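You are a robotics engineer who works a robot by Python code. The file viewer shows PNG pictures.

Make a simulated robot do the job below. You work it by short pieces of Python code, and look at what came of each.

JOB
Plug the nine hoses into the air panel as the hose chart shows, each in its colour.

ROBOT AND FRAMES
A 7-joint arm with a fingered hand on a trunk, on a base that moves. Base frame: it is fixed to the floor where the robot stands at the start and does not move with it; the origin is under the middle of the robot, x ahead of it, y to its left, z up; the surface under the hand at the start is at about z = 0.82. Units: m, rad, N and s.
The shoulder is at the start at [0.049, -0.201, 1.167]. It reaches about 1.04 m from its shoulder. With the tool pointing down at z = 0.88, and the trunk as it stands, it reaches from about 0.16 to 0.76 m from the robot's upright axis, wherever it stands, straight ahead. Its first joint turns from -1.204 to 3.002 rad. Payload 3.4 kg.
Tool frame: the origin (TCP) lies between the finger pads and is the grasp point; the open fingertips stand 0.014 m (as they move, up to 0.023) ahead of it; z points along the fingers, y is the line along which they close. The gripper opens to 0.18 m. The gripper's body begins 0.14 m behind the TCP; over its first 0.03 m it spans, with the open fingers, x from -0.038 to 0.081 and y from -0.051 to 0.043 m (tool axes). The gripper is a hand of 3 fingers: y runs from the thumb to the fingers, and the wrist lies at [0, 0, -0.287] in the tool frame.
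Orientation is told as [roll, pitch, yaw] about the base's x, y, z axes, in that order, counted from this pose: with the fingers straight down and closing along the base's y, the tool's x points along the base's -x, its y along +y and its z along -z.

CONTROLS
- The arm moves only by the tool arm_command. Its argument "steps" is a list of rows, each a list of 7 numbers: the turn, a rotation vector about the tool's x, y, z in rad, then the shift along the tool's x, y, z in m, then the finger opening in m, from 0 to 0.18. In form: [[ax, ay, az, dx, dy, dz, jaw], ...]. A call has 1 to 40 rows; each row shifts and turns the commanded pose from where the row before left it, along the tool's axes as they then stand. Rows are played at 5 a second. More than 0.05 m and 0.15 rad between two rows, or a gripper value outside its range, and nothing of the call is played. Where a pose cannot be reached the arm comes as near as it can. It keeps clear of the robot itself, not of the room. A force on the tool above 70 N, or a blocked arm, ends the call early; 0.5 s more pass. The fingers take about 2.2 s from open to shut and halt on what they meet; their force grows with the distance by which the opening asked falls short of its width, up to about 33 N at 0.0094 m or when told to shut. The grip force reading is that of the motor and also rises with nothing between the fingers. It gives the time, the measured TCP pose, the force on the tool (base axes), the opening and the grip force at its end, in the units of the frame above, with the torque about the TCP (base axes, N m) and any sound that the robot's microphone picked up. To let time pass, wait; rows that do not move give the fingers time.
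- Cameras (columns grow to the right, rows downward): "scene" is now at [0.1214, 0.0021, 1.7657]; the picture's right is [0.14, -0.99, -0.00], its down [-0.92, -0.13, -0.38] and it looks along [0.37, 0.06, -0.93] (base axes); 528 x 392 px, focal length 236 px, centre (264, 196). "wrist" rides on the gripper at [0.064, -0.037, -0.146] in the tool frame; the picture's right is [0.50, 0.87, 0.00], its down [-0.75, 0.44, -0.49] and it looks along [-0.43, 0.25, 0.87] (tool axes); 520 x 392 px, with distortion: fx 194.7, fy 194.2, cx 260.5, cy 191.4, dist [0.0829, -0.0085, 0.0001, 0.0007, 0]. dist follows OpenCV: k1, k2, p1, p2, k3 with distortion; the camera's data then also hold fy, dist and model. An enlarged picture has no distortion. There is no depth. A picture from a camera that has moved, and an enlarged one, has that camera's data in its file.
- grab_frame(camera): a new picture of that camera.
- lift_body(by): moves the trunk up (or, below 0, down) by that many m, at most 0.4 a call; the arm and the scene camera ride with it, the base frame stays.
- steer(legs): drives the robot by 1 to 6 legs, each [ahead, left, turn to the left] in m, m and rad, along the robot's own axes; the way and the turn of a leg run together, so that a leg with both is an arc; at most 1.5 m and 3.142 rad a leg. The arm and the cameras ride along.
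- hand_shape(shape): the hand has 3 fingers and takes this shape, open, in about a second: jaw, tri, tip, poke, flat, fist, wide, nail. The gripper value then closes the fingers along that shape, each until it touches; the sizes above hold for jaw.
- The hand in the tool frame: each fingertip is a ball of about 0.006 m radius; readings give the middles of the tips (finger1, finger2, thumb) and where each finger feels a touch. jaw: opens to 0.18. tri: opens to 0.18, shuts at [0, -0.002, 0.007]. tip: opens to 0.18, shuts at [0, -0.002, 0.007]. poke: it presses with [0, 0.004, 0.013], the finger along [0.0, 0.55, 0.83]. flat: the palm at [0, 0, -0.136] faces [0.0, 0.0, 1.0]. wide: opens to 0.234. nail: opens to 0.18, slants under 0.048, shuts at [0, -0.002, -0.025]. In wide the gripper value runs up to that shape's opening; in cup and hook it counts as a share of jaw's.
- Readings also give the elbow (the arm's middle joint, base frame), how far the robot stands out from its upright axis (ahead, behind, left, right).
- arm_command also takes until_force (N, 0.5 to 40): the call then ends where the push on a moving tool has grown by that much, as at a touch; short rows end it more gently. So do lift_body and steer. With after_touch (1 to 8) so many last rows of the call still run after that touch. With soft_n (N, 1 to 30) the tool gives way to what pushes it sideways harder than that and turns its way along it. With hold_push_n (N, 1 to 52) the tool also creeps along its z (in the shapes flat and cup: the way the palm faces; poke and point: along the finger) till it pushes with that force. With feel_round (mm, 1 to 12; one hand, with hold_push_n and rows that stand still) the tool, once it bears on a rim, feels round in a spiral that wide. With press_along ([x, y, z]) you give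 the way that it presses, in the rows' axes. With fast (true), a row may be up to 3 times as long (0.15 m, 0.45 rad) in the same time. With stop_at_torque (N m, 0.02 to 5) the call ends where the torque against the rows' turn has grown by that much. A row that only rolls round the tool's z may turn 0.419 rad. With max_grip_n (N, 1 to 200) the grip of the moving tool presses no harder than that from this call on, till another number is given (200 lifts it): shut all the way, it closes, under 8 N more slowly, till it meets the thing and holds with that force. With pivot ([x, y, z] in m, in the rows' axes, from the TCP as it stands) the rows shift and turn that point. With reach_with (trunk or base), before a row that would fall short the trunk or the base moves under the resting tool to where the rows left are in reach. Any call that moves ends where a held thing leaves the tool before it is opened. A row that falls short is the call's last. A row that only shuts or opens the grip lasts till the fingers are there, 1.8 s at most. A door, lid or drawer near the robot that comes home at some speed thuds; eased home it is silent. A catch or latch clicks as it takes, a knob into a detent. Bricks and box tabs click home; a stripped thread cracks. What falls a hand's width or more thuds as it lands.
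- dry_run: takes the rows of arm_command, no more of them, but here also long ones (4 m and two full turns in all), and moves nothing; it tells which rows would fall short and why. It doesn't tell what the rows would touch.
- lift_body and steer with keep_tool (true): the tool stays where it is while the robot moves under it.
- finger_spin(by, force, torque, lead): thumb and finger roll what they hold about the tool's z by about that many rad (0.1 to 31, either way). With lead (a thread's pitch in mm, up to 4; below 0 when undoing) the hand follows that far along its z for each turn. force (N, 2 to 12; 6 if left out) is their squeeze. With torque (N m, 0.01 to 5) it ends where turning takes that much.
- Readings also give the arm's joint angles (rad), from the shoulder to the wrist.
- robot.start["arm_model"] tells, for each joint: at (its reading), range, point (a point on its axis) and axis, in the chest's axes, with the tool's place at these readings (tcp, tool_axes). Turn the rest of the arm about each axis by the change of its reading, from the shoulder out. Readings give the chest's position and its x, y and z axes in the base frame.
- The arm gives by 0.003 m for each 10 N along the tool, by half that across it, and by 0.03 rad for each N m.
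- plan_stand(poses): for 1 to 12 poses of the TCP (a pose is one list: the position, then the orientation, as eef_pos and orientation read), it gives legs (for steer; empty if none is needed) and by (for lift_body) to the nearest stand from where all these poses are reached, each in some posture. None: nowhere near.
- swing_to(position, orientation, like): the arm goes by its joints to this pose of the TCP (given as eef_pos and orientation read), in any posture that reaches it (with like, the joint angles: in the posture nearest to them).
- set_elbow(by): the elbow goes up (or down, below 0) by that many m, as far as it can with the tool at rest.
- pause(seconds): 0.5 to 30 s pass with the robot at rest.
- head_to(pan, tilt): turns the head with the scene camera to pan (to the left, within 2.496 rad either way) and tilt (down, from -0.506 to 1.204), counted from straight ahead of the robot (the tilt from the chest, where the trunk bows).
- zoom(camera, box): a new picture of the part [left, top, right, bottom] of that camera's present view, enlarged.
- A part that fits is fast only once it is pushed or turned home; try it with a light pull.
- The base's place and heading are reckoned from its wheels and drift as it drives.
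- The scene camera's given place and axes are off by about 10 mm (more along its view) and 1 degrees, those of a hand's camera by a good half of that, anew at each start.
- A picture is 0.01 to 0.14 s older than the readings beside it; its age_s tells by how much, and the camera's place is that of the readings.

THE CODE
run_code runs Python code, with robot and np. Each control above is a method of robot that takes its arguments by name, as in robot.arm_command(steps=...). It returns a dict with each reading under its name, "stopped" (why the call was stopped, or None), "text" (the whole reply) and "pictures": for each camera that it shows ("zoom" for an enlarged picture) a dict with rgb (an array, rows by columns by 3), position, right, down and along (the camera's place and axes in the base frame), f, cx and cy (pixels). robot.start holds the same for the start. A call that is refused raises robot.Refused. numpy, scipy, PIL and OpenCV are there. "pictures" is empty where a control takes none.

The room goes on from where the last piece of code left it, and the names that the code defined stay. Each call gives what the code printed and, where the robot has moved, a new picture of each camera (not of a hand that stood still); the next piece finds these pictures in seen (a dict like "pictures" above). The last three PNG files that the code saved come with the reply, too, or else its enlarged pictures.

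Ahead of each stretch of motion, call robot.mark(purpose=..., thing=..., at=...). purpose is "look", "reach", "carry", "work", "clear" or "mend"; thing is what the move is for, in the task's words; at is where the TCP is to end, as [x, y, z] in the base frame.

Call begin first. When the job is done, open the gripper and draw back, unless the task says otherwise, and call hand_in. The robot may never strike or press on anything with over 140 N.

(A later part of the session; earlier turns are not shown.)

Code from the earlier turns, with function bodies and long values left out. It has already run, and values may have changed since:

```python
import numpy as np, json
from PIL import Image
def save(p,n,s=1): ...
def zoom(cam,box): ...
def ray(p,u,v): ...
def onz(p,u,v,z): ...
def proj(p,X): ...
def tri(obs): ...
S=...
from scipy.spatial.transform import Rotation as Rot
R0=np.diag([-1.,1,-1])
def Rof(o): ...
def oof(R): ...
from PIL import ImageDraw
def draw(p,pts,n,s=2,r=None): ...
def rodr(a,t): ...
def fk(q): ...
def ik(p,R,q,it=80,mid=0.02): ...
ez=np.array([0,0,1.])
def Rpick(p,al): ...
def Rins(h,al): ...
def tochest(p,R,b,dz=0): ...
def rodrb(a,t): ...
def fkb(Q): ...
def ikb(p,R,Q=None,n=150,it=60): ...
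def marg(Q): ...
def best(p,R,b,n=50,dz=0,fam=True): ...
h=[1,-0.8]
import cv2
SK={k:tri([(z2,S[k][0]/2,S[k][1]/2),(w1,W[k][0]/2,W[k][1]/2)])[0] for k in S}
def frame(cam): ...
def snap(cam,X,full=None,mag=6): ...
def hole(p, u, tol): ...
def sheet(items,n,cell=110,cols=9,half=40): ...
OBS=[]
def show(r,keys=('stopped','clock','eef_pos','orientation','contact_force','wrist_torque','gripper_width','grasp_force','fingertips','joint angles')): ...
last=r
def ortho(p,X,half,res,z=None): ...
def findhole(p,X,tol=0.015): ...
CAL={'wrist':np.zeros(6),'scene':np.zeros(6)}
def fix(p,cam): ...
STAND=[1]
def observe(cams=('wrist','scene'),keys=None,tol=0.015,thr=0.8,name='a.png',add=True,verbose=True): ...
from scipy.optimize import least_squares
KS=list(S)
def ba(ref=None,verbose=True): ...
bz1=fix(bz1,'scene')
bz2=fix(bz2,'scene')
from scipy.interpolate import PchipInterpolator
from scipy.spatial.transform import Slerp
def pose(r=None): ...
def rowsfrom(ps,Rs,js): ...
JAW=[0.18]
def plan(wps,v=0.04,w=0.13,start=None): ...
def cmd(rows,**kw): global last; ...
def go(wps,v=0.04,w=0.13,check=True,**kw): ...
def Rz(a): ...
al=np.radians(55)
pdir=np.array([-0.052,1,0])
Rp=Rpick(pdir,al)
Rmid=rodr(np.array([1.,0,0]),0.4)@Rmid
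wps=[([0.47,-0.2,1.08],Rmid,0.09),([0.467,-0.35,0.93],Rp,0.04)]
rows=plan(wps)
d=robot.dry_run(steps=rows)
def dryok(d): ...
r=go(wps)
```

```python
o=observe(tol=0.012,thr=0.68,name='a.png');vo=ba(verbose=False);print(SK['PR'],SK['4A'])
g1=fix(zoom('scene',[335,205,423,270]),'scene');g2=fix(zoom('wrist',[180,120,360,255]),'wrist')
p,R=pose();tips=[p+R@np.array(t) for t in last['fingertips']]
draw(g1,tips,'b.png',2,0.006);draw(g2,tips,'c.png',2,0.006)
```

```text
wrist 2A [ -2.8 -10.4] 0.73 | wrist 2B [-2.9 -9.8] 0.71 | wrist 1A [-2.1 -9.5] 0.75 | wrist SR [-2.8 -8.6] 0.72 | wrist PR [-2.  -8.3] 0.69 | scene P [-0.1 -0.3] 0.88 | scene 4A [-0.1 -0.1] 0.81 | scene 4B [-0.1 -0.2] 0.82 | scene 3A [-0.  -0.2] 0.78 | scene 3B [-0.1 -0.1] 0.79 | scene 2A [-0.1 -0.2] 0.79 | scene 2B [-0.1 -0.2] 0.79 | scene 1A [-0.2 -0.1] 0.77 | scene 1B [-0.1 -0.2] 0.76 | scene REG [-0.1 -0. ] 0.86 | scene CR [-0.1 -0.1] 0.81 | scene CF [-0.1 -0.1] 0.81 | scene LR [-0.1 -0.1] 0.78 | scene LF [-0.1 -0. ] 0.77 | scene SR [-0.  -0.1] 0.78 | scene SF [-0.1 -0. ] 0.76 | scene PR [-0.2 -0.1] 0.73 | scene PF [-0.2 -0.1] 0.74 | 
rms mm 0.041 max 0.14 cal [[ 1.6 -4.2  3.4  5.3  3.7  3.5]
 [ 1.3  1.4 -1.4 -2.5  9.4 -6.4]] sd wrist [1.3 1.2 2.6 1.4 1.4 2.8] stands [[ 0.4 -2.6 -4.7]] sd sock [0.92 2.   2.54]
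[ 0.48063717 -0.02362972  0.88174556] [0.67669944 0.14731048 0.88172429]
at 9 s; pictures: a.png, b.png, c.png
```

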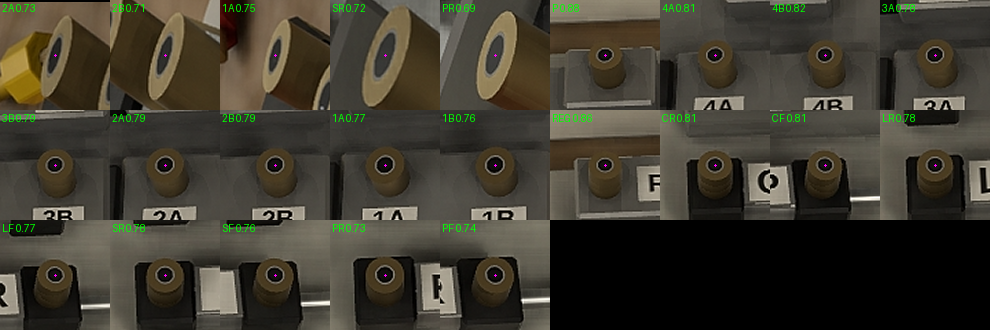

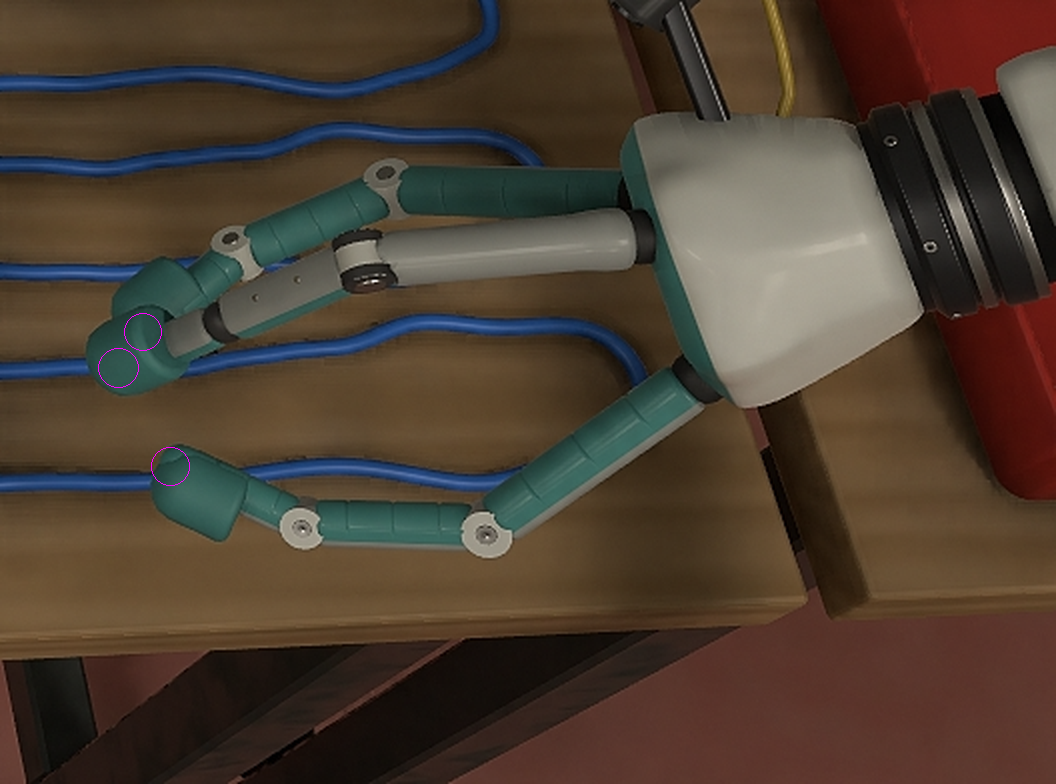

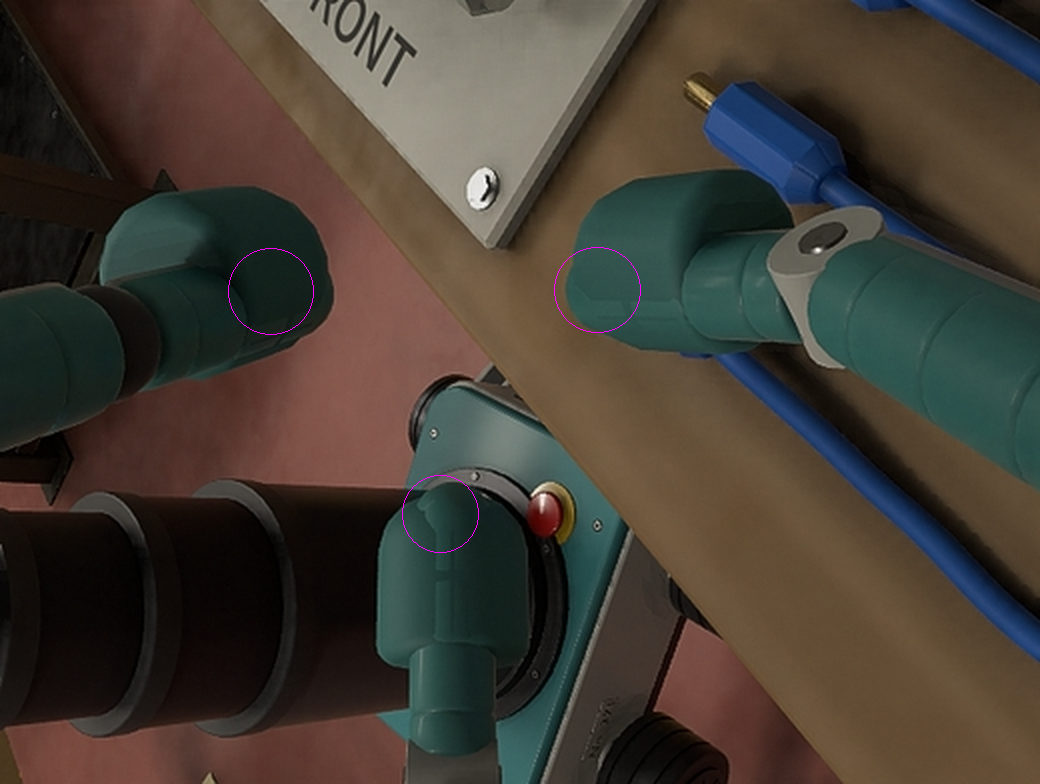

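```python
def refix(p,cam):
    q=dict(p);q['position'],A=p['raw'];q['right'],q['down'],q['along']=A.T;return fix(q,cam)
def onplane(p,u,v,X0,n):
    d=ray(p,u,v);return p['position']+d*((X0-p['position'])@n)/(d@n)
p,R=pose();rh=np.array([-0.866,0.5,0]);nn=np.cross(ez,rh)
if (R@nn)@(g1['position']-p)<0: nn=-nn
for nm,(u,v),off in [('base',(700,382),0),('k1',(487,535),.007),('k2',(302,527),.006),('padback_out',(222,541),0),('padback_in',(250,470),0),('padfront_out',(160,505),0),('padfront_in',(178,446),0),('front',(152,480),0)]:
    X=R.T@(onplane(g1,u/2,v/2,p+R@nn*off,R@nn)-p);print(nm,'r',round(X@rh*1000,1),'z',round(X[2]*1000,1))
PD=dict(Rb=0.0085,Lb=0.027,Lc=0.005,Rc=0.0045,Ls=0.015,rs=0.0025)
def plugpts(F,d,roll=0,PD=PD,up=ez):
    # F: centre of the body's front face, d: unit toward stem tip
    a=np.cross(d,up);a/=np.linalg.norm(a);b=np.cross(a,d)
    t=roll+np.pi/8+np.arange(8)*np.pi/4;ring=np.cos(t)[:,None]*a+np.sin(t)[:,None]*b
    body=np.vstack([F+PD['Rb']*ring,F-PD['Lb']*d+PD['Rb']*ring,F-(PD['Lb']+PD['Lc'])*d+PD['Rc']*ring])
    stem=np.vstack([F+PD['rs']*ring,F+(PD['Ls']-0.001)*d+PD['rs']*ring,F+PD['Ls']*d+0.6*PD['rs']*ring])
    return body,stem
def drawplug(p,Fs,n,s=2,PD=PD,up=ez,extra=()):
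    im=Image.fromarray(p['rgb']).resize((int(p['rgb'].shape[1]*s),int(p['rgb'].shape[0]*s)),Image.LANCZOS);dr=ImageDraw.Draw(im)
    for f in Fs:
        for pts in plugpts(*f,PD=PD,up=up):
            h=cv2.convexHull((proj(p,pts)*s).astype(np.float32))[:,0];dr.line([tuple(a) for a in np.vstack([h,h[:1]])],fill=(0,255,0))
    for X in extra:
        u=proj(p,X)*s;dr.ellipse([u[0]-3,u[1]-3,u[0]+3,u[1]+3],outline=(255,0,255))
    if n: im.save(n)
    return im
bz1=refix(bz1,'scene');bz2=refix(bz2,'scene')
pw=fix(zoom('wrist',[290,15,420,155]),'wrist');save(pw,'a.png',2)
ps_=fix(snap('scene',np.array([0.54,-0.29,0.828])),'scene');save(ps_,'b.png',2)
```

```text
base r 32.8 z -142.2
k1 r 62.2 z -74.6
k2 r 49.7 z -24.9
padback_out r 50.7 z 0.5
padback_in r 31.1 z -14.8
padfront_out r 36.0 z 14.9
padfront_in r 19.3 z 3.5
front r 27.9 z 14.6
at 9 s; pictures: a.png, b.png
```

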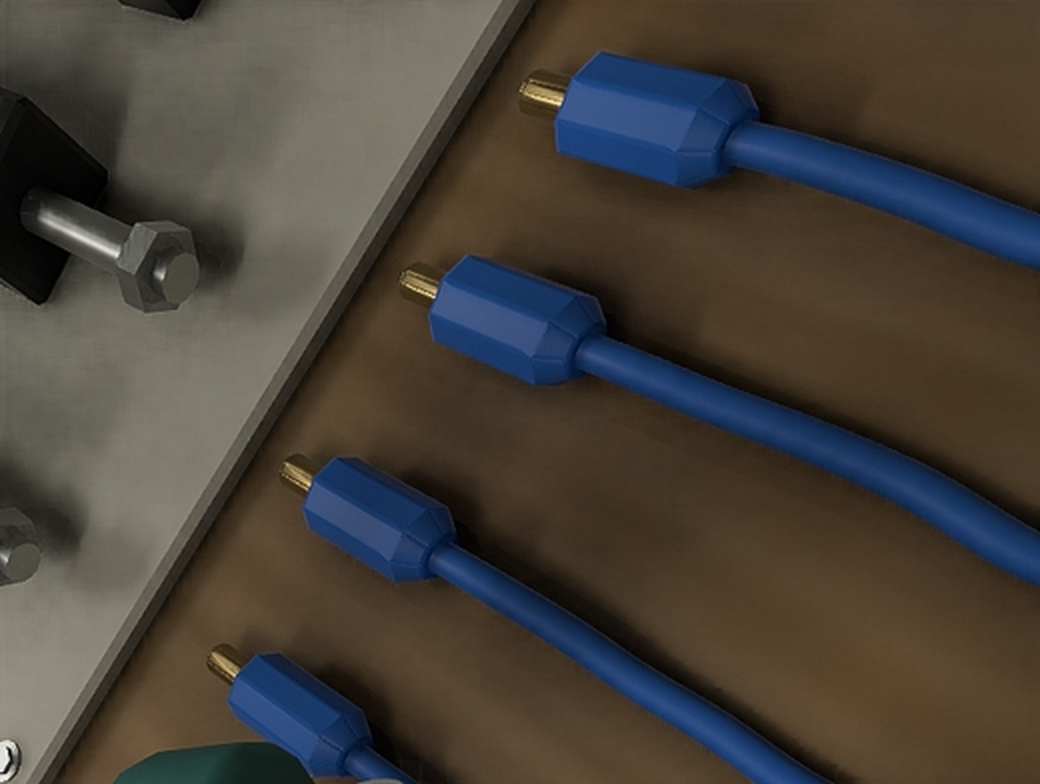

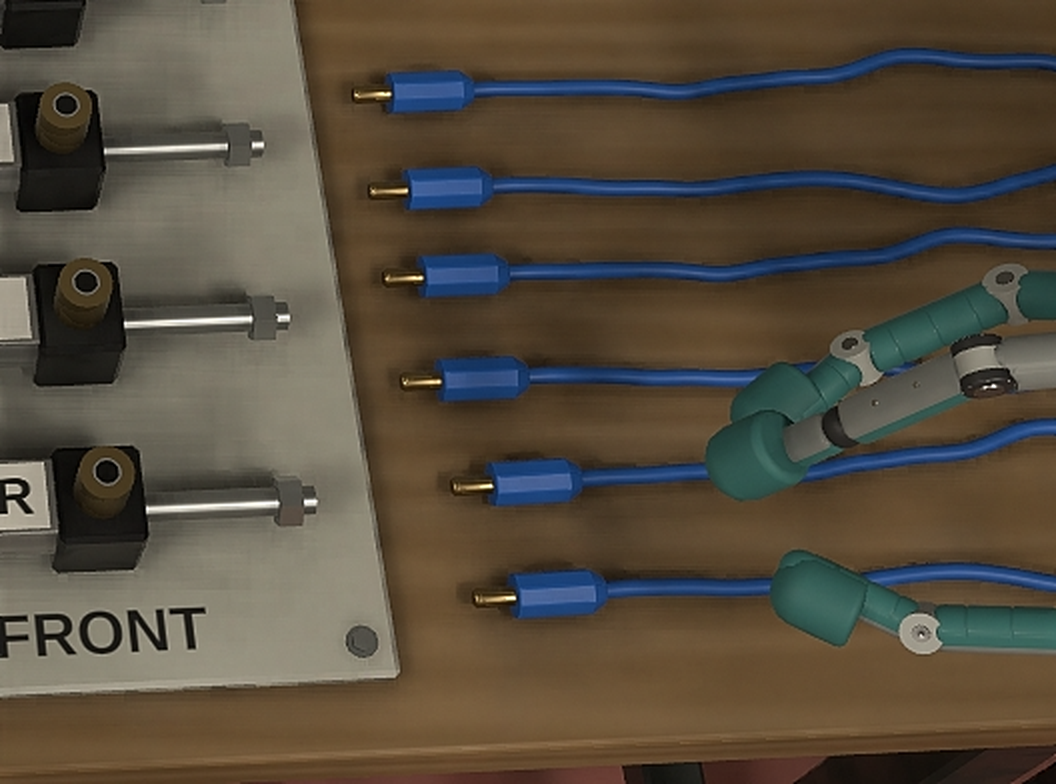

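```python
from scipy import ndimage as ndi
def cmask(rgb,col):
    a=cv2.GaussianBlur(rgb.astype(np.float32),(0,0),0.8);R_,G_,B_=a[...,0],a[...,1],a[...,2];s=R_+G_+B_+15
    if col=='blue': m=((B_-G_)/s>0.07)&((B_-R_)/s>0.15)
    elif col=='yellow': m=((G_-B_)/s>0.27)&(G_/(R_+1)>0.70)&(R_>G_)
    else: m=((R_-G_)/s>0.27)
    teal=((G_-R_)/s>0.10)&((B_-G_)/s<0.05)
    return m,teal
def sdf(p,col):
    m,teal=cmask(p['rgb'],col);m=ndi.binary_opening(m,iterations=1);m=ndi.binary_closing(m,iterations=2)
    teal=ndi.binary_opening(teal,iterations=2)
    d=ndi.distance_transform_edt(~m)-ndi.distance_transform_edt(m);d=d-np.sign(d)*0.5
    return cv2.GaussianBlur(d.astype(np.float32),(0,0),0.8),ndi.distance_transform_edt(~teal) if teal.any() else np.full(m.shape,99.)
def outline(p,F,d,roll,PD,up,n=48):
    body,_=plugpts(F,d,roll,PD,up);u=proj(p,body);c=u.mean(0)
    h=cv2.convexHull(u.astype(np.float32),returnPoints=False)[:,0];H=u[h]-c;E=np.roll(H,-1,0)-H
    N=np.c_[E[:,1],-E[:,0]];o=(N*H).sum(1);N=N/o[:,None]
    t=np.arange(n)*2*np.pi/n;D=np.c_[np.cos(t),np.sin(t)]
    return c+D/(D@N.T).max(1)[:,None]
def samp(a,u): return ndi.map_coordinates(a,[u[:,1]-0.5,u[:,0]-0.5],order=1,mode='nearest')
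def plugres(p,sd,F,d,roll,PD,up,wt=None):
    u=outline(p,F,d,roll,PD,up);mm=((F-p['position'])@p['along'])/p['f']*1000
    if wt is None:
        hs=proj(p,np.array([F-(PD['Lb']+PD['Lc']+s)*d for s in np.arange(-0.001,0.02,0.001)]))
        st_=proj(p,np.array([F+s*d for s in np.arange(0.0,0.015,0.001)]))
        dist=lambda A:np.linalg.norm(u[:,None]-A[None],axis=2).min(1)*mm
        wt=(dist(hs)>4.0)&(samp(sd[1],u)*mm>1.2)&(u[:,0]>2)&(u[:,1]>2)&(u[:,0]<p['rgb'].shape[1]-2)&(u[:,1]<p['rgb'].shape[0]-2)
        if (p['position']-F)@d>0: wt&=dist(st_)>3.3
        return wt.astype(float)
    return samp(sd[0],u)*mm*wt
ims=[pw,ps_];sds=[sdf(q,'blue') for q in ims]
init=[]
for (a,b_) in [((492,484),(570,481)),((441,380),(520,378)),((424,277),(500,274)),((408,189),(485,187))]:
    A=onz(ps_,a[0]/2,a[1]/2,0.828);B=onz(ps_,b_[0]/2,b_[1]/2,0.828);init.append(np.r_[A[:2],np.arctan2(*(A-B)[[1,0]])])
def unp(x):
    P_=dict(PD,Rb=x[1],Lb=x[2],Lc=x[3],Rc=x[4]);return P_,[(np.array([a[0],a[1],x[0]]),np.array([np.cos(a[2]),np.sin(a[2]),0]),0) for a in x[5:].reshape(-1,3)]
x=np.r_[0.828,0.0085,0.027,0.005,0.0045,np.ravel(init)]
for rep in range(3):
    P_,Fs=unp(x);wts=[[plugres(q,s,*f,P_,ez) for f in Fs] for q,s in zip(ims,sds)]
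    def res(x):
        P_,Fs=unp(x);return np.concatenate([plugres(q,s,*f,P_,ez,w) for q,s,ws in zip(ims,sds,wts) for f,w in zip(Fs,ws)])
    rr=least_squares(res,x,loss='soft_l1',f_scale=0.3,x_scale=np.r_[[0.001]*5,[0.001,0.001,0.05]*4],diff_step=None,jac='3-point');x=rr.x
print(x.round(4),np.sqrt((rr.fun**2).mean()))
P_,Fs=unp(x);drawplug(pw,Fs,'a.png',PD=P_);drawplug(ps_,Fs,'b.png',PD=P_)
```

```text
[ 0.8278  0.0076  0.0254  0.0056  0.0045  0.5029 -0.2853  1.6419  0.5411
 -0.2715  1.6449  0.5814 -0.2696  1.6316  0.6165 -0.2677  1.6289] 0.30958615753887375
at 9 s; pictures: a.png, b.png
```

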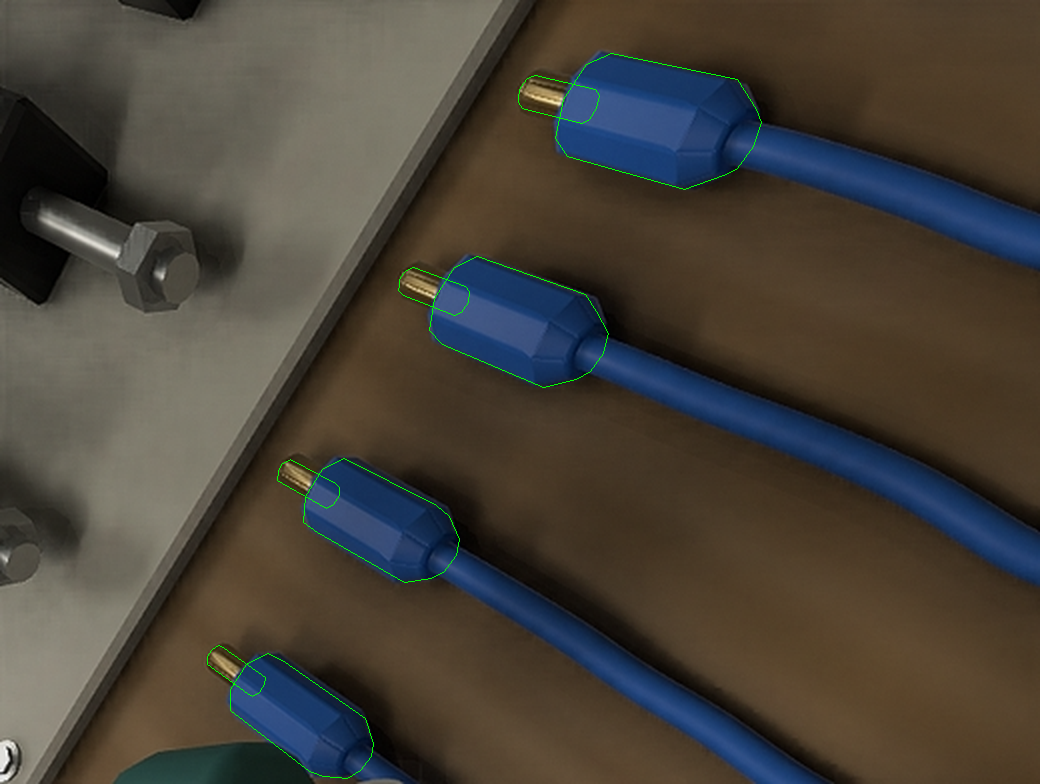

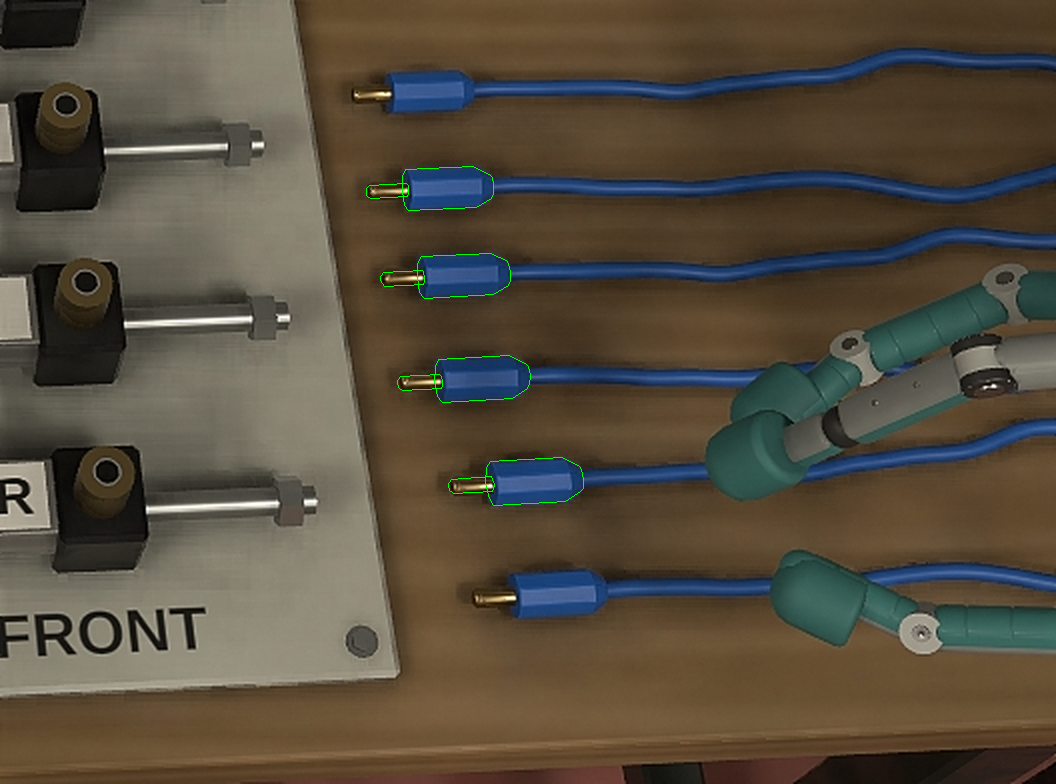

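```python
def plugpts(F,d,roll=0,PD=PD,up=ez):
    a=np.cross(d,up);a/=np.linalg.norm(a);b=np.cross(a,d);n=PD.get('n',8)
    t=roll-np.pi/2+np.pi/n+np.arange(n)*2*np.pi/n;ring=np.cos(t)[:,None]*a+np.sin(t)[:,None]*b
    t=np.arange(12)*np.pi/6;r2=np.cos(t)[:,None]*a+np.sin(t)[:,None]*b
    body=np.vstack([F+PD['Rb']*ring,F-PD['Lb']*d+PD['Rb']*ring,F-(PD['Lb']+PD['Lc'])*d+PD['Rc']*ring])
    stem=np.vstack([F+PD['rs']*r2,F+(PD['Ls']-0.001)*d+PD['rs']*r2,F+PD['Ls']*d+0.6*PD['rs']*r2])
    return body,stem
xs={}
for n,ro in [(8,0),(8,np.pi/8),(6,0),(6,np.pi/6)]:
    def unp(x):
        P_=dict(PD,n=n,Rb=x[1],Lb=x[2],Lc=x[3],Rc=x[4]);return P_,[(np.array([a[0],a[1],x[0]]),np.array([np.cos(a[2]),np.sin(a[2]),0]),ro) for a in x[5:].reshape(-1,3)]
    xx=x.copy()
    for rep in range(2):
        P_,Fs=unp(xx);wts=[[plugres(q,s,*f,P_,ez) for f in Fs] for q,s in zip(ims,sds)]
        rr=least_squares(res,xx,loss='soft_l1',f_scale=0.3,x_scale=np.r_[[0.001]*5,[0.001,0.001,0.05]*4],jac='3-point');xx=rr.x
    print(n,ro,xx.round(4),np.sqrt((rr.fun**2).mean()));xs[n,ro]=xx
big=fix(zoom('wrist',[352,15,412,60]),'wrist');save(big,'a.png',2)
```

```text
8 0 [ 0.8278  0.0076  0.0254  0.0056  0.0045  0.5029 -0.2853  1.6419  0.5411
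 -0.2715  1.6449  0.5814 -0.2696  1.6316  0.6165 -0.2677  1.6289] 0.3095858766419482
8 0.39269908169872414 [ 0.8279  0.0079  0.0249  0.0067  0.0039  0.5028 -0.2856  1.6514  0.5414
 -0.2719  1.6318  0.5815 -0.2698  1.6271  0.6164 -0.2678  1.6271] 0.22313255273444071
6 0 [ 0.828   0.008   0.0255  0.0075  0.0032  0.5026 -0.2855  1.6621  0.5413
 -0.2718  1.6364  0.5814 -0.2697  1.6267  0.6166 -0.2678  1.6187] 0.2592527567062154
6 0.5235987755982988 [ 0.8278  0.0077  0.0257  0.0054  0.0047  0.5031 -0.2851  1.6273  0.5412
 -0.2714  1.6423  0.5813 -0.2693  1.6363  0.6163 -0.2675  1.6359] 0.4100338746551266
at 9 s; pictures: a.png
```

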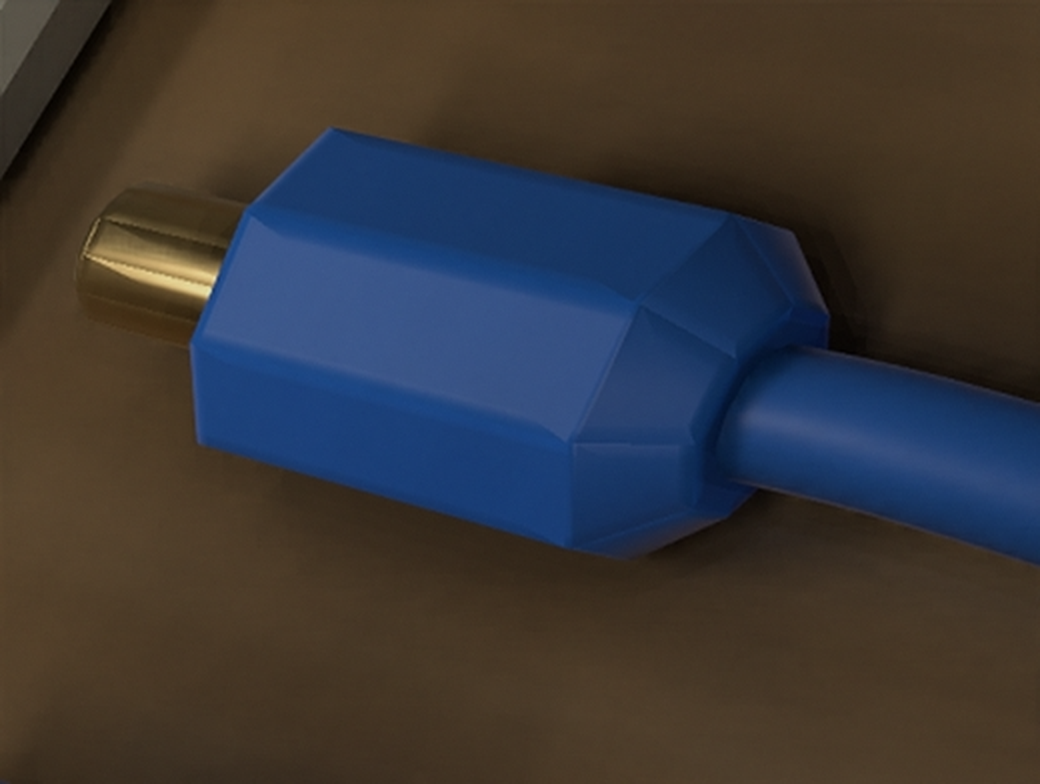

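```python
PD=dict(n=8,Rb=0.008,Lb=0.025,Lc=0.0055,Rc=0.0043,Ls=0.014,rs=0.0025)
ZP=0.828
def fitlying(ims,col,F,d,freez=False,pitch=False):
    sds=[sdf(q,col) for q in ims];bestr=None
    def unp(x):
        pi_=x[5] if pitch else 0
        return np.array([x[0],x[1],x[4] if freez else ZP]),np.array([np.cos(x[2])*np.cos(pi_),np.sin(x[2])*np.cos(pi_),np.sin(pi_)]),x[3]
    for ro in (0,np.pi/8):
        x=np.array([F[0],F[1],np.arctan2(d[1],d[0]),ro,F[2],0])
        for rep in range(3):
            wts=[plugres(q,s,*unp(x),PD,ez) for q,s in zip(ims,sds)]
            f=lambda x:np.concatenate([plugres(q,s,*unp(x),PD,ez,w) for q,s,w in zip(ims,sds,wts)]+[[(x[4]-ZP)*30,x[5]*0.5,(x[3]-ro)*0.1]])
            rr=least_squares(f,x,loss='soft_l1' if rep<2 else 'cauchy',f_scale=0.4,x_scale=[0.001,0.001,0.05,0.2,0.001,0.05],jac='3-point');x=rr.x
        if bestr is None or rr.cost<bestr[0]: bestr=(rr.cost,x,np.sqrt((rr.fun**2).sum()/sum(w.sum() for w in wts)))
    return (*unp(bestr[1]),bestr[2])
def frompix(p,a,b_,s=2):
    A=onz(p,a[0]/s,a[1]/s,ZP);B=onz(p,b_[0]/s,b_[1]/s,ZP);return A,(A-B)/np.linalg.norm(A-B)
PL={}
for k,im_,a,b_ in [('B1a',bz1,(262,612),(340,609)),('B1b',bz1,(240,500),(320,498)),('B2a',bz1,(189,396),(270,394)),('B2b',bz1,(169,294),(250,291)),('B3a',bz1,(153,206),(230,204)),('B3b',bz1,(138,110),(215,107)),('B4a',bz2,(204,304),(275,301)),('B4b',bz2,(183,220),(255,216))]:
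    PL[k]=fitlying([im_],'blue',*frompix(im_,a,b_));print(k,PL[k][0].round(4),np.degrees(np.arctan2(*PL[k][1][[1,0]])).round(1),round(PL[k][3],2))
def longrows(wps,start=None):
    p0,R0_=start or pose();ps=[p0]+[np.array(a[0],float) for a in wps];Rs=[R0_]+[a[1] for a in wps]
    return rowsfrom(ps,Rs,[0.03]*len(ps))
Ri=Rins(h,al);F,d=PL['B1a'][:2];Rp=Rpick(d,al)
for k in ('PR','2A','1A','4A','SF','CR'):
    dd=robot.dry_run(steps=longrows([(F-0.02*d+[0,0,0.016],Rp),(F+[0,0,0.15],Rp),(SK[k]+[0,0,0.13],Ri),(SK[k]+[0,0,0.01],Ri)]));print(k,dd['text'])
```

```text
B1a [ 0.4626 -0.2885  0.828 ] 94.3 0.17
B1b [ 0.5028 -0.2858  0.828 ] 93.7 0.18
B2a [ 0.5418 -0.272   0.828 ] 91.4 0.23
B2b [ 0.5819 -0.2698  0.828 ] 92.1 0.18
B3a [ 0.6167 -0.2681  0.828 ] 92.7 0.21
B3b [ 0.6572 -0.266   0.828 ] 91.1 0.2
B4a [ 0.7565 -0.2789  0.828 ] 95.9 0.21
B4b [ 0.7965 -0.2749  0.828 ] 95.5 0.26
PR would fall short: row 3, 4 (row 3: joint 1, 2, 6 at its end (1 is at the shoulder); short by 0.008 m and 0.052 rad; another posture of the arm reaches the last pose; with reach_with the robot looks for a place from which the rows are in reach)
fingertips at the last pose, as now bent (base frame): [[0.506, -0.015, 0.892], [0.478, -0.051, 0.892], [0.466, -0.014, 0.87]]
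2A would fall short: row 3, 4 (row 3: joint 2 at its end (1 is at the shoulder); short by 0.088 m and 0.349 rad; another posture of the arm reaches the last pose; with reach_with the robot looks for a place from which the rows are in reach)
fingertips at the last pose, as now bent (base frame): [[0.565, 0.149, 0.892], [0.537, 0.113, 0.892], [0.525, 0.15, 0.869]]
1A would fall short: row 3, 4 (row 3: joint 1, 2 at its end (1 is at the shoulder); short by 0.093 m and 0.384 rad; another posture of the arm reaches the last pose; with reach_with the robot looks for a place from which the rows are in reach)
fingertips at the last pose, as now bent (base frame): [[0.496, 0.145, 0.892], [0.469, 0.109, 0.892], [0.457, 0.146, 0.869]]
4A would fall short: row 3, 4 (row 3: joint 1, 2 at its end (1 is at the shoulder); short by 0.095 m and 0.349 rad; another posture of the arm reaches the last pose; with reach_with the robot looks for a place from which the rows are in reach)
fingertips at the last pose, as now bent (base frame): [[0.701, 0.156, 0.892], [0.673, 0.121, 0.892], [0.661, 0.158, 0.87]]
SF every row is in reach
fingertips at the last pose, as now bent (base frame): [[0.58, -0.132, 0.893], [0.553, -0.167, 0.893], [0.541, -0.13, 0.87]]
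CR would fall short: row 4 (row 4: joint 1, 2 at its end (1 is at the shoulder); short by 0.011 m and 0.0 rad; another posture of the arm reaches the last pose; with reach_with the robot looks for a place from which the rows are in reach)
fingertips at the last pose, as now bent (base frame): [[0.71, -0.004, 0.892], [0.682, -0.039, 0.893], [0.671, -0.002, 0.87]]
at 9 s; pictures: scene, wrist
```

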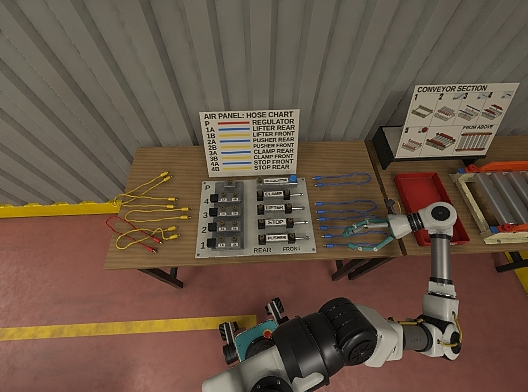

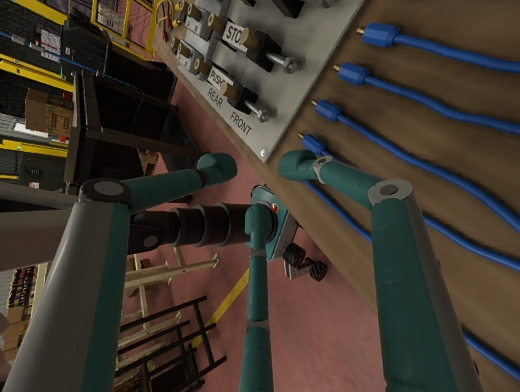

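```python
def chest(r=None):
    r=r or last;return np.array(r['chest position']),np.array(r['chest axes']).T
def toc(p,R):
    c,C=chest();return C.T@(np.array(p)-c),C.T@R
def fkw(q):
    c,C=chest();p,R,P,A=fk(np.array(q,float));return c+C@p,C@R,c+P@C.T
def postures(p,R,n=600,sel=None,step=0.25,pr=True):
    Q,e=ikb(*toc(p,R),n=n,it=60);Q=Q[e<1e-3]
    if sel: Q=Q[[sel(q) for q in Q]]
    Q=Q[np.argsort(Q[:,0])];out=[]
    for q in Q:
        if all(np.abs(q-o).max()>step for o in out): out.append(q)
    if pr:
        for q in out: print('  ',q.round(2),marg(q).round(2),fkw(q)[2][3].round(2))
    return out
pg=np.array([0.466,-0.36,0.92])
print('pregrasp');A_=postures(pg,Rp,sel=lambda q:q[5]>0 and q[2]<1.5)
print('PR');B_=postures(SK['PR']+[0,0,0.05],Ri,sel=lambda q:q[5]>0)
print('2A');B_=postures(SK['2A']+[0,0,0.05],Ri,sel=lambda q:q[5]>0)
```

```text
pregrasp
   [-1.15  0.97  1.13  1.66 -0.82  1.58 -1.76] 0.0 [ 0.13 -0.59  1.09]
   [-0.9   0.92  1.08  1.65 -0.96  1.71 -1.65] 0.25 [ 0.13 -0.57  1.04]
   [-0.86  2.57 -1.29  1.96  0.88  1.73  2.82] 0.0 [ 0.49 -0.32  1.33]
   [-0.64  0.85  1.06  1.63 -1.1   1.87 -1.55] 0.14 [ 0.14 -0.55  0.98]
   [-0.61  2.47 -1.27  1.95  0.75  1.55  2.98] 0.02 [ 0.44 -0.37  1.37]
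   [-0.17  2.32 -1.29  1.9   0.47  1.33 -3.  ] 0.0 [ 0.34 -0.46  1.39]
   [ 0.08  2.25 -1.35  1.87  0.29  1.26 -2.82] 0.19 [ 0.29 -0.5   1.38]
   [ 0.56  2.15 -1.49  1.81 -0.03  1.23 -2.49] 0.42 [ 0.22 -0.55  1.33]
   [ 0.83  2.12 -1.59  1.77 -0.2   1.25 -2.33] 0.45 [ 0.19 -0.57  1.29]
   [ 1.2   2.1  -1.74  1.73 -0.4   1.32 -2.13] 0.47 [ 0.16 -0.59  1.24]
   [ 1.5   2.11 -1.86  1.7  -0.57  1.4  -1.98] 0.46 [ 0.14 -0.59  1.18]
   [ 1.77  2.14 -1.95  1.68 -0.71  1.49 -1.86] 0.43 [ 0.13 -0.59  1.13]
   [ 2.05  2.18 -2.02  1.66 -0.85  1.61 -1.74] 0.38 [ 0.13 -0.58  1.08]
   [ 2.3   2.24 -2.07  1.64 -0.99  1.75 -1.63] 0.26 [ 0.13 -0.57  1.02]
   [ 2.58  2.32 -2.08  1.63 -1.14  1.93 -1.53] 0.08 [ 0.15 -0.54  0.96]
PR
   [ 1.84  0.51 -1.7   2.16 -1.73  2.01 -0.47] 0.0 [ 0.54 -0.22  1.22]
   [ 2.09  0.45 -1.96  2.16 -1.61  1.76 -0.44] 0.25 [ 0.52 -0.21  1.3 ]
   [ 2.34  0.32 -2.21  2.16 -1.48  1.48 -0.45] 0.35 [ 0.48 -0.18  1.38]
   [ 2.57  0.12 -2.45  2.17 -1.32  1.16 -0.51] 0.11 [ 0.41 -0.13  1.45]
2A
   [ 1.77  0.18 -1.63  1.6  -1.86  2.01 -0.73] 0.0 [ 0.53 -0.09  1.2 ]
   [ 1.98  0.14 -1.89  1.59 -1.65  1.78 -0.69] 0.22 [ 0.51 -0.08  1.27]
   [ 2.18  0.04 -2.14  1.59 -1.42  1.54 -0.7 ] 0.42 [ 0.47 -0.06  1.34]
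   [ 2.44 -0.17 -2.48  1.61 -1.08  1.2  -0.81] 0.08 [ 0.39 -0.02  1.41]
at 9 s; pictures: none, as the robot has not moved
```

```python
qc=np.array(last['joint angles'])
for qt in ([1.2,2.1,-1.74,1.73,-0.4,1.32,-2.13],[1.77,2.14,-1.95,1.68,-0.71,1.49,-1.86],[2.05,2.18,-2.02,1.66,-0.85,1.61,-1.74]):
    print(qt)
    for t in np.linspace(0,1,9):
        p_,R_,P_=fkw(qc+t*(np.array(qt)-qc));print('  ',p_.round(2),R_[:,2].round(2),'wrist',P_[5].round(2),'elb',P_[3].round(2))
```

```text
[1.2, 2.1, -1.74, 1.73, -0.4, 1.32, -2.13]
   [ 0.46 -0.35  0.93] [-0.04  0.82 -0.57] wrist [ 0.47 -0.58  1.1 ] elb [ 0.14 -0.54  0.96]
   [ 0.49 -0.25  0.95] [-0.24  0.82 -0.52] wrist [ 0.56 -0.49  1.1 ] elb [ 0.23 -0.54  0.98]
   [ 0.5  -0.19  0.96] [-0.39  0.76 -0.52] wrist [ 0.61 -0.41  1.11] elb [ 0.29 -0.53  1.01]
   [ 0.49 -0.16  0.97] [-0.49  0.68 -0.55] wrist [ 0.63 -0.35  1.12] elb [ 0.33 -0.54  1.06]
   [ 0.49 -0.16  0.97] [-0.52  0.62 -0.58] wrist [ 0.64 -0.34  1.13] elb [ 0.35 -0.54  1.12]
   [ 0.49 -0.19  0.96] [-0.49  0.62 -0.61] wrist [ 0.64 -0.37  1.14] elb [ 0.33 -0.55  1.17]
   [ 0.5  -0.24  0.95] [-0.41  0.66 -0.63] wrist [ 0.61 -0.43  1.13] elb [ 0.29 -0.57  1.22]
   [ 0.49 -0.3   0.94] [-0.26  0.74 -0.62] wrist [ 0.56 -0.51  1.12] elb [ 0.23 -0.58  1.24]
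   [ 0.47 -0.36  0.92] [-0.06  0.82 -0.57] wrist [ 0.48 -0.6   1.09] elb [ 0.16 -0.59  1.23]
[1.77, 2.14, -1.95, 1.68, -0.71, 1.49, -1.86]
   [ 0.46 -0.35  0.93] [-0.04  0.82 -0.57] wrist [ 0.47 -0.58  1.1 ] elb [ 0.14 -0.54  0.96]
   [ 0.5  -0.25  0.95] [-0.23  0.81 -0.54] wrist [ 0.57 -0.48  1.11] elb [ 0.24 -0.53  0.97]
   [ 0.51 -0.19  0.97] [-0.36  0.72 -0.59] wrist [ 0.62 -0.39  1.14] elb [ 0.31 -0.53  1.01]
   [ 0.52 -0.17  0.98] [-0.42  0.61 -0.67] wrist [ 0.64 -0.34  1.18] elb [ 0.35 -0.53  1.07]
   [ 0.52 -0.19  0.99] [-0.41  0.53 -0.74] wrist [ 0.64 -0.34  1.2 ] elb [ 0.35 -0.54  1.13]
   [ 0.53 -0.23  0.99] [-0.36  0.51 -0.78] wrist [ 0.63 -0.38  1.22] elb [ 0.32 -0.56  1.18]
   [ 0.52 -0.29  0.99] [-0.28  0.56 -0.78] wrist [ 0.6  -0.45  1.21] elb [ 0.26 -0.58  1.2 ]
   [ 0.5  -0.34  0.96] [-0.17  0.67 -0.72] wrist [ 0.55 -0.54  1.17] elb [ 0.19 -0.59  1.19]
   [ 0.47 -0.36  0.92] [-0.06  0.82 -0.58] wrist [ 0.48 -0.6   1.08] elb [ 0.13 -0.59  1.13]
[2.05, 2.18, -2.02, 1.66, -0.85, 1.61, -1.74]
   [ 0.46 -0.35  0.93] [-0.04  0.82 -0.57] wrist [ 0.47 -0.58  1.1 ] elb [ 0.14 -0.54  0.96]
   [ 0.5  -0.25  0.95] [-0.23  0.8  -0.56] wrist [ 0.57 -0.48  1.12] elb [ 0.25 -0.53  0.97]
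   [ 0.52 -0.19  0.98] [-0.35  0.69 -0.63] wrist [ 0.62 -0.39  1.16] elb [ 0.32 -0.52  1.02]
   [ 0.53 -0.18  1.  ] [-0.37  0.57 -0.73] wrist [ 0.64 -0.34  1.21] elb [ 0.36 -0.53  1.08]
   [ 0.54 -0.21  1.01] [-0.33  0.48 -0.81] wrist [ 0.64 -0.34  1.25] elb [ 0.35 -0.54  1.15]
   [ 0.54 -0.26  1.02] [-0.27  0.45 -0.85] wrist [ 0.62 -0.39  1.26] elb [ 0.31 -0.56  1.19]
   [ 0.53 -0.33  1.01] [-0.2   0.51 -0.84] wrist [ 0.58 -0.47  1.25] elb [ 0.25 -0.58  1.19]
   [ 0.5  -0.37  0.98] [-0.12  0.65 -0.75] wrist [ 0.53 -0.55  1.19] elb [ 0.18 -0.59  1.16]
   [ 0.47 -0.36  0.92] [-0.06  0.82 -0.57] wrist [ 0.48 -0.59  1.09] elb [ 0.13 -0.58  1.08]
at 9 s; pictures: none, as the robot has not moved
```

```python
robot.mark(purpose='reach',thing='blue hose, first plug',at=pg.tolist())
r=robot.swing_to(position=pg.tolist(),orientation=oof(Rp).tolist(),like=[1.77,2.14,-1.95,1.68,-0.71,1.49,-1.86]);last=r;show(r)
for k in ('PR','2A','1A','4A','SF','CR'):
    dd=robot.dry_run(steps=longrows([(F-0.02*d+[0,0,0.016],Rp),(F+[0,0,0.15],Rp),(SK[k]+[0,0,0.13],Ri),(SK[k]+[0,0,0.01],Ri)]));print(k,dd['text'].split('\n')[0])
```

```text
stopped : None
clock : 15.0
eef_pos : [0.4668, -0.3598, 0.9202]
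orientation : [-0.959, -0.005, -3.068]
contact_force : [-0.2, 0.2, 0.3]
wrist_torque : [0.01, 0.01, 0.0]
gripper_width : 0.0402
grasp_force : 0.0
fingertips : [[0.0229, 0.0134, 0.0072], [-0.0214, 0.0131, 0.0079], [-0.0001, -0.0261, 0.0073]]
joint angles : [1.684, 2.136, -1.901, 1.707, -0.668, 1.461, -1.88]
PR every row is in reach
2A every row is in reach
1A every row is in reach
4A every row is in reach
SF every row is in reach
CR every row is in reach
at 15 s; pictures: scene, wrist
```

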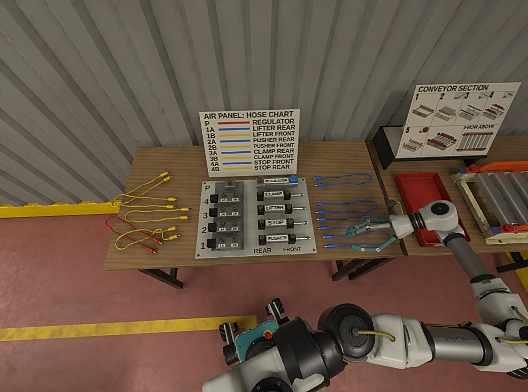

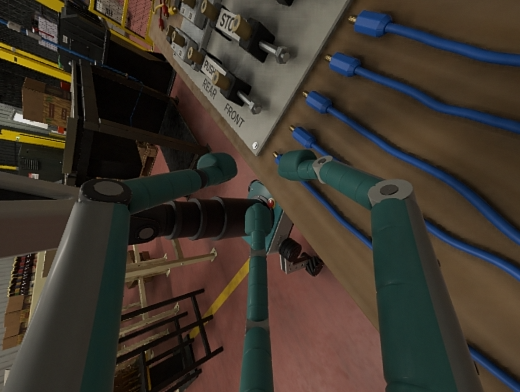

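```python
def at(F,d,s,z): return np.array([*(F+s*d)[:2],z])
robot.mark(purpose='reach',thing='blue hose, first plug',at=at(F,d,-0.0165,0.846).tolist())
r=go([(at(F,d,-0.05,0.858),Rp,0.028)],v=0.025)
r=go([(at(F,d,-0.048,0.834),Rp,0.028)],v=0.002,until_force=2.0);print(r['text'])
g1=fix(snap('scene',pose()[0]),'scene');g2=fix(zoom('wrist',[180,120,360,255]),'wrist')
drawplug(g1,[PL['B1a'][:3]],'a.png',PD=PD);drawplug(g2,[PL['B1a'][:3]],'b.png',PD=PD)
```

```text
went 3 rows; err mm [-0.2 -0.8 -1.6] deg [-0.1  0.3 -0. ] F [0.2, 0.1, 0.5] stop None q [1.728, 2.096, -2.098, 1.71, -0.675, 1.325, -1.977]
went 12 rows; err mm [ 0.4 -1.5  5.6] deg [-0.   0.2 -0. ] F [1.0, -0.1, 0.8] stop stopped in row 12: the force on the tool changed by as much as was asked; the commanded pose now lies on the row's line, as far along as the tool got q [1.733, 2.082, -2.147, 1.702, -0.668, 1.292, -2.012]
clock: 19.2
eef_pos: [0.4666, -0.3379, 0.8396]
orientation: [-0.96, 0.004, -3.066]
contact_force: [1.0, -0.1, 0.8]
wrist_torque: [-0.02, -0.04, 0.0]
gripper_width: 0.0274
grasp_force: 0.0
shape: jaw
fingertips: [[0.0178, 0.0106, 0.0073], [-0.0164, 0.0097, 0.0074], [-0.0009, -0.0202, 0.0081]]
joint angles: [1.733, 2.082, -2.147, 1.702, -0.668, 1.292, -2.012]
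elbow: [0.1441, -0.5886, 1.1343]
joints allow a turn about the tool's z of: [6.283, -1.222]
trunk travel left (down, up): [-0.273, 0.27]
robot x, y, heading: [0.0347, -0.0413, 0.407]
stands out: [0.324, 0.284, 0.268, 0.746]
chest position: [0.0646, -0.0337, 1.1673]
chest axes: [[0.9149, 0.3914, -0.0989], [-0.3927, 0.9196, 0.0065], [0.0935, 0.0329, 0.9951]]
head pan, tilt: [-0.4, 1.052]
stopped in row 12: the force on the tool changed by as much as was asked; the commanded pose now lies on the row's line, as far along as the tool got
at 19 s; pictures: scene, wrist, a.png, b.png
```

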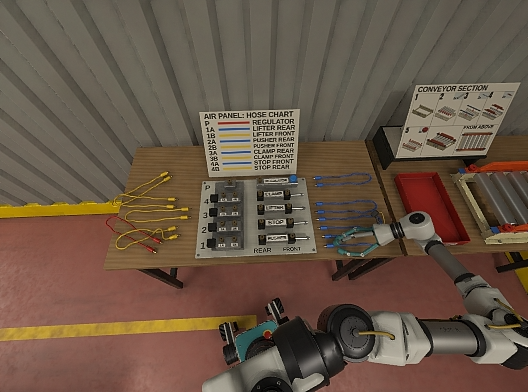

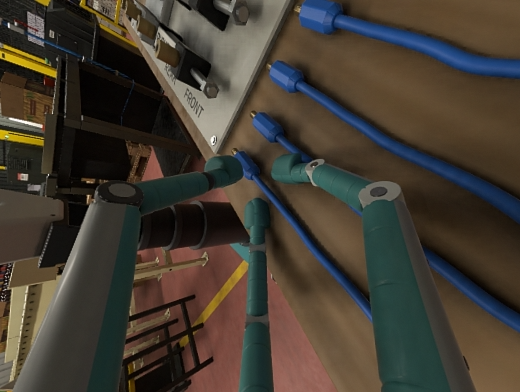

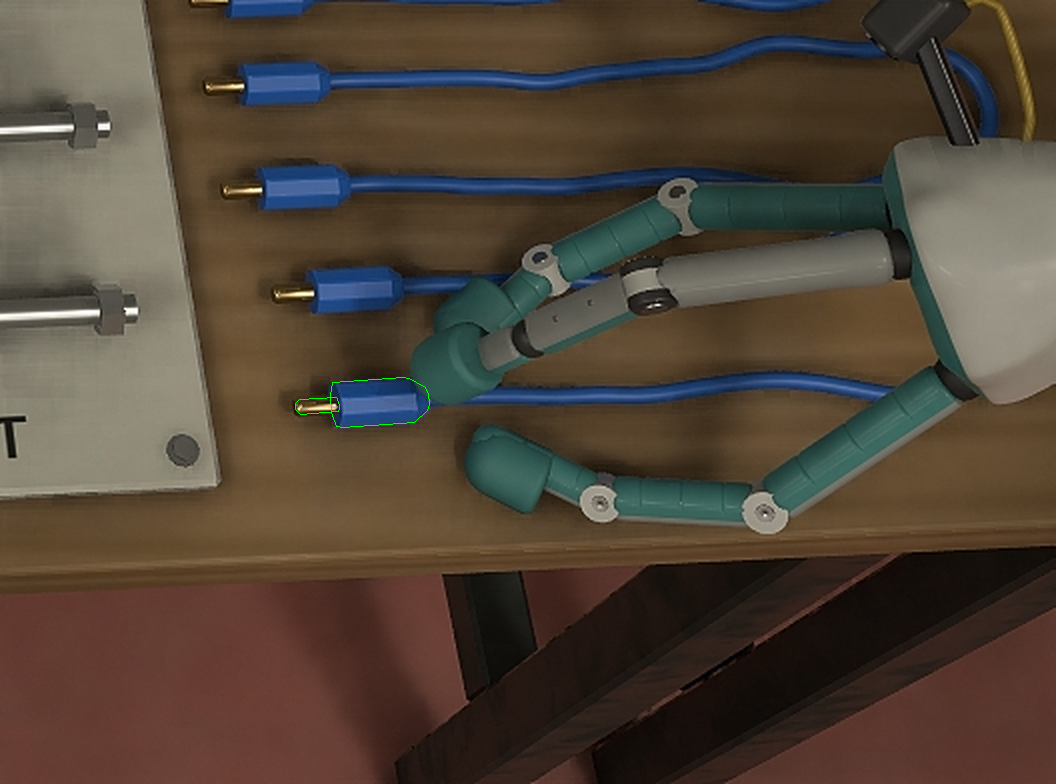

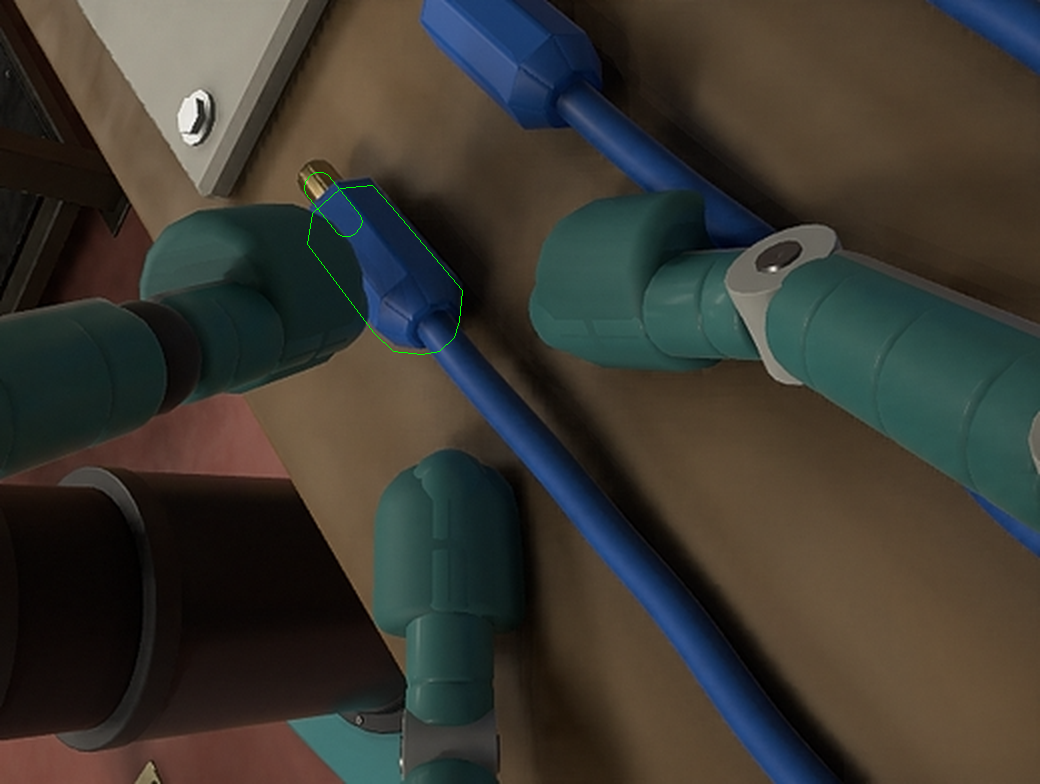

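```python
g2=fix(zoom('wrist',[215,95,325,205]),'wrist')
for k in ('B1a','B1b'):
    f=fitlying([g1,g2],'blue',*PL[k][:2],freez=True);print(k,f[0].round(4),f[1].round(3),f[2:],PL[k][0].round(4))
    if k=='B1a': fa=f
    else: fb=f
drawplug(g2,[fa[:3],fb[:3]],'a.png',PD=PD)
g3=fix(zoom('wrist',[225,180,300,250]),'wrist');save(g3,'b.png',2)
```

```text
B1a [ 0.4628 -0.2871  0.8272] [-0.068  0.998  0.   ] (np.float64(0.36096803337447414), np.float64(0.44943746665793444)) [ 0.4626 -0.2885  0.828 ]
B1b [ 0.5033 -0.2852  0.8277] [-0.07   0.998  0.   ] (np.float64(0.4151718915289328), np.float64(0.4090448621225136)) [ 0.5028 -0.2858  0.828 ]
at 19 s; pictures: a.png, b.png
```

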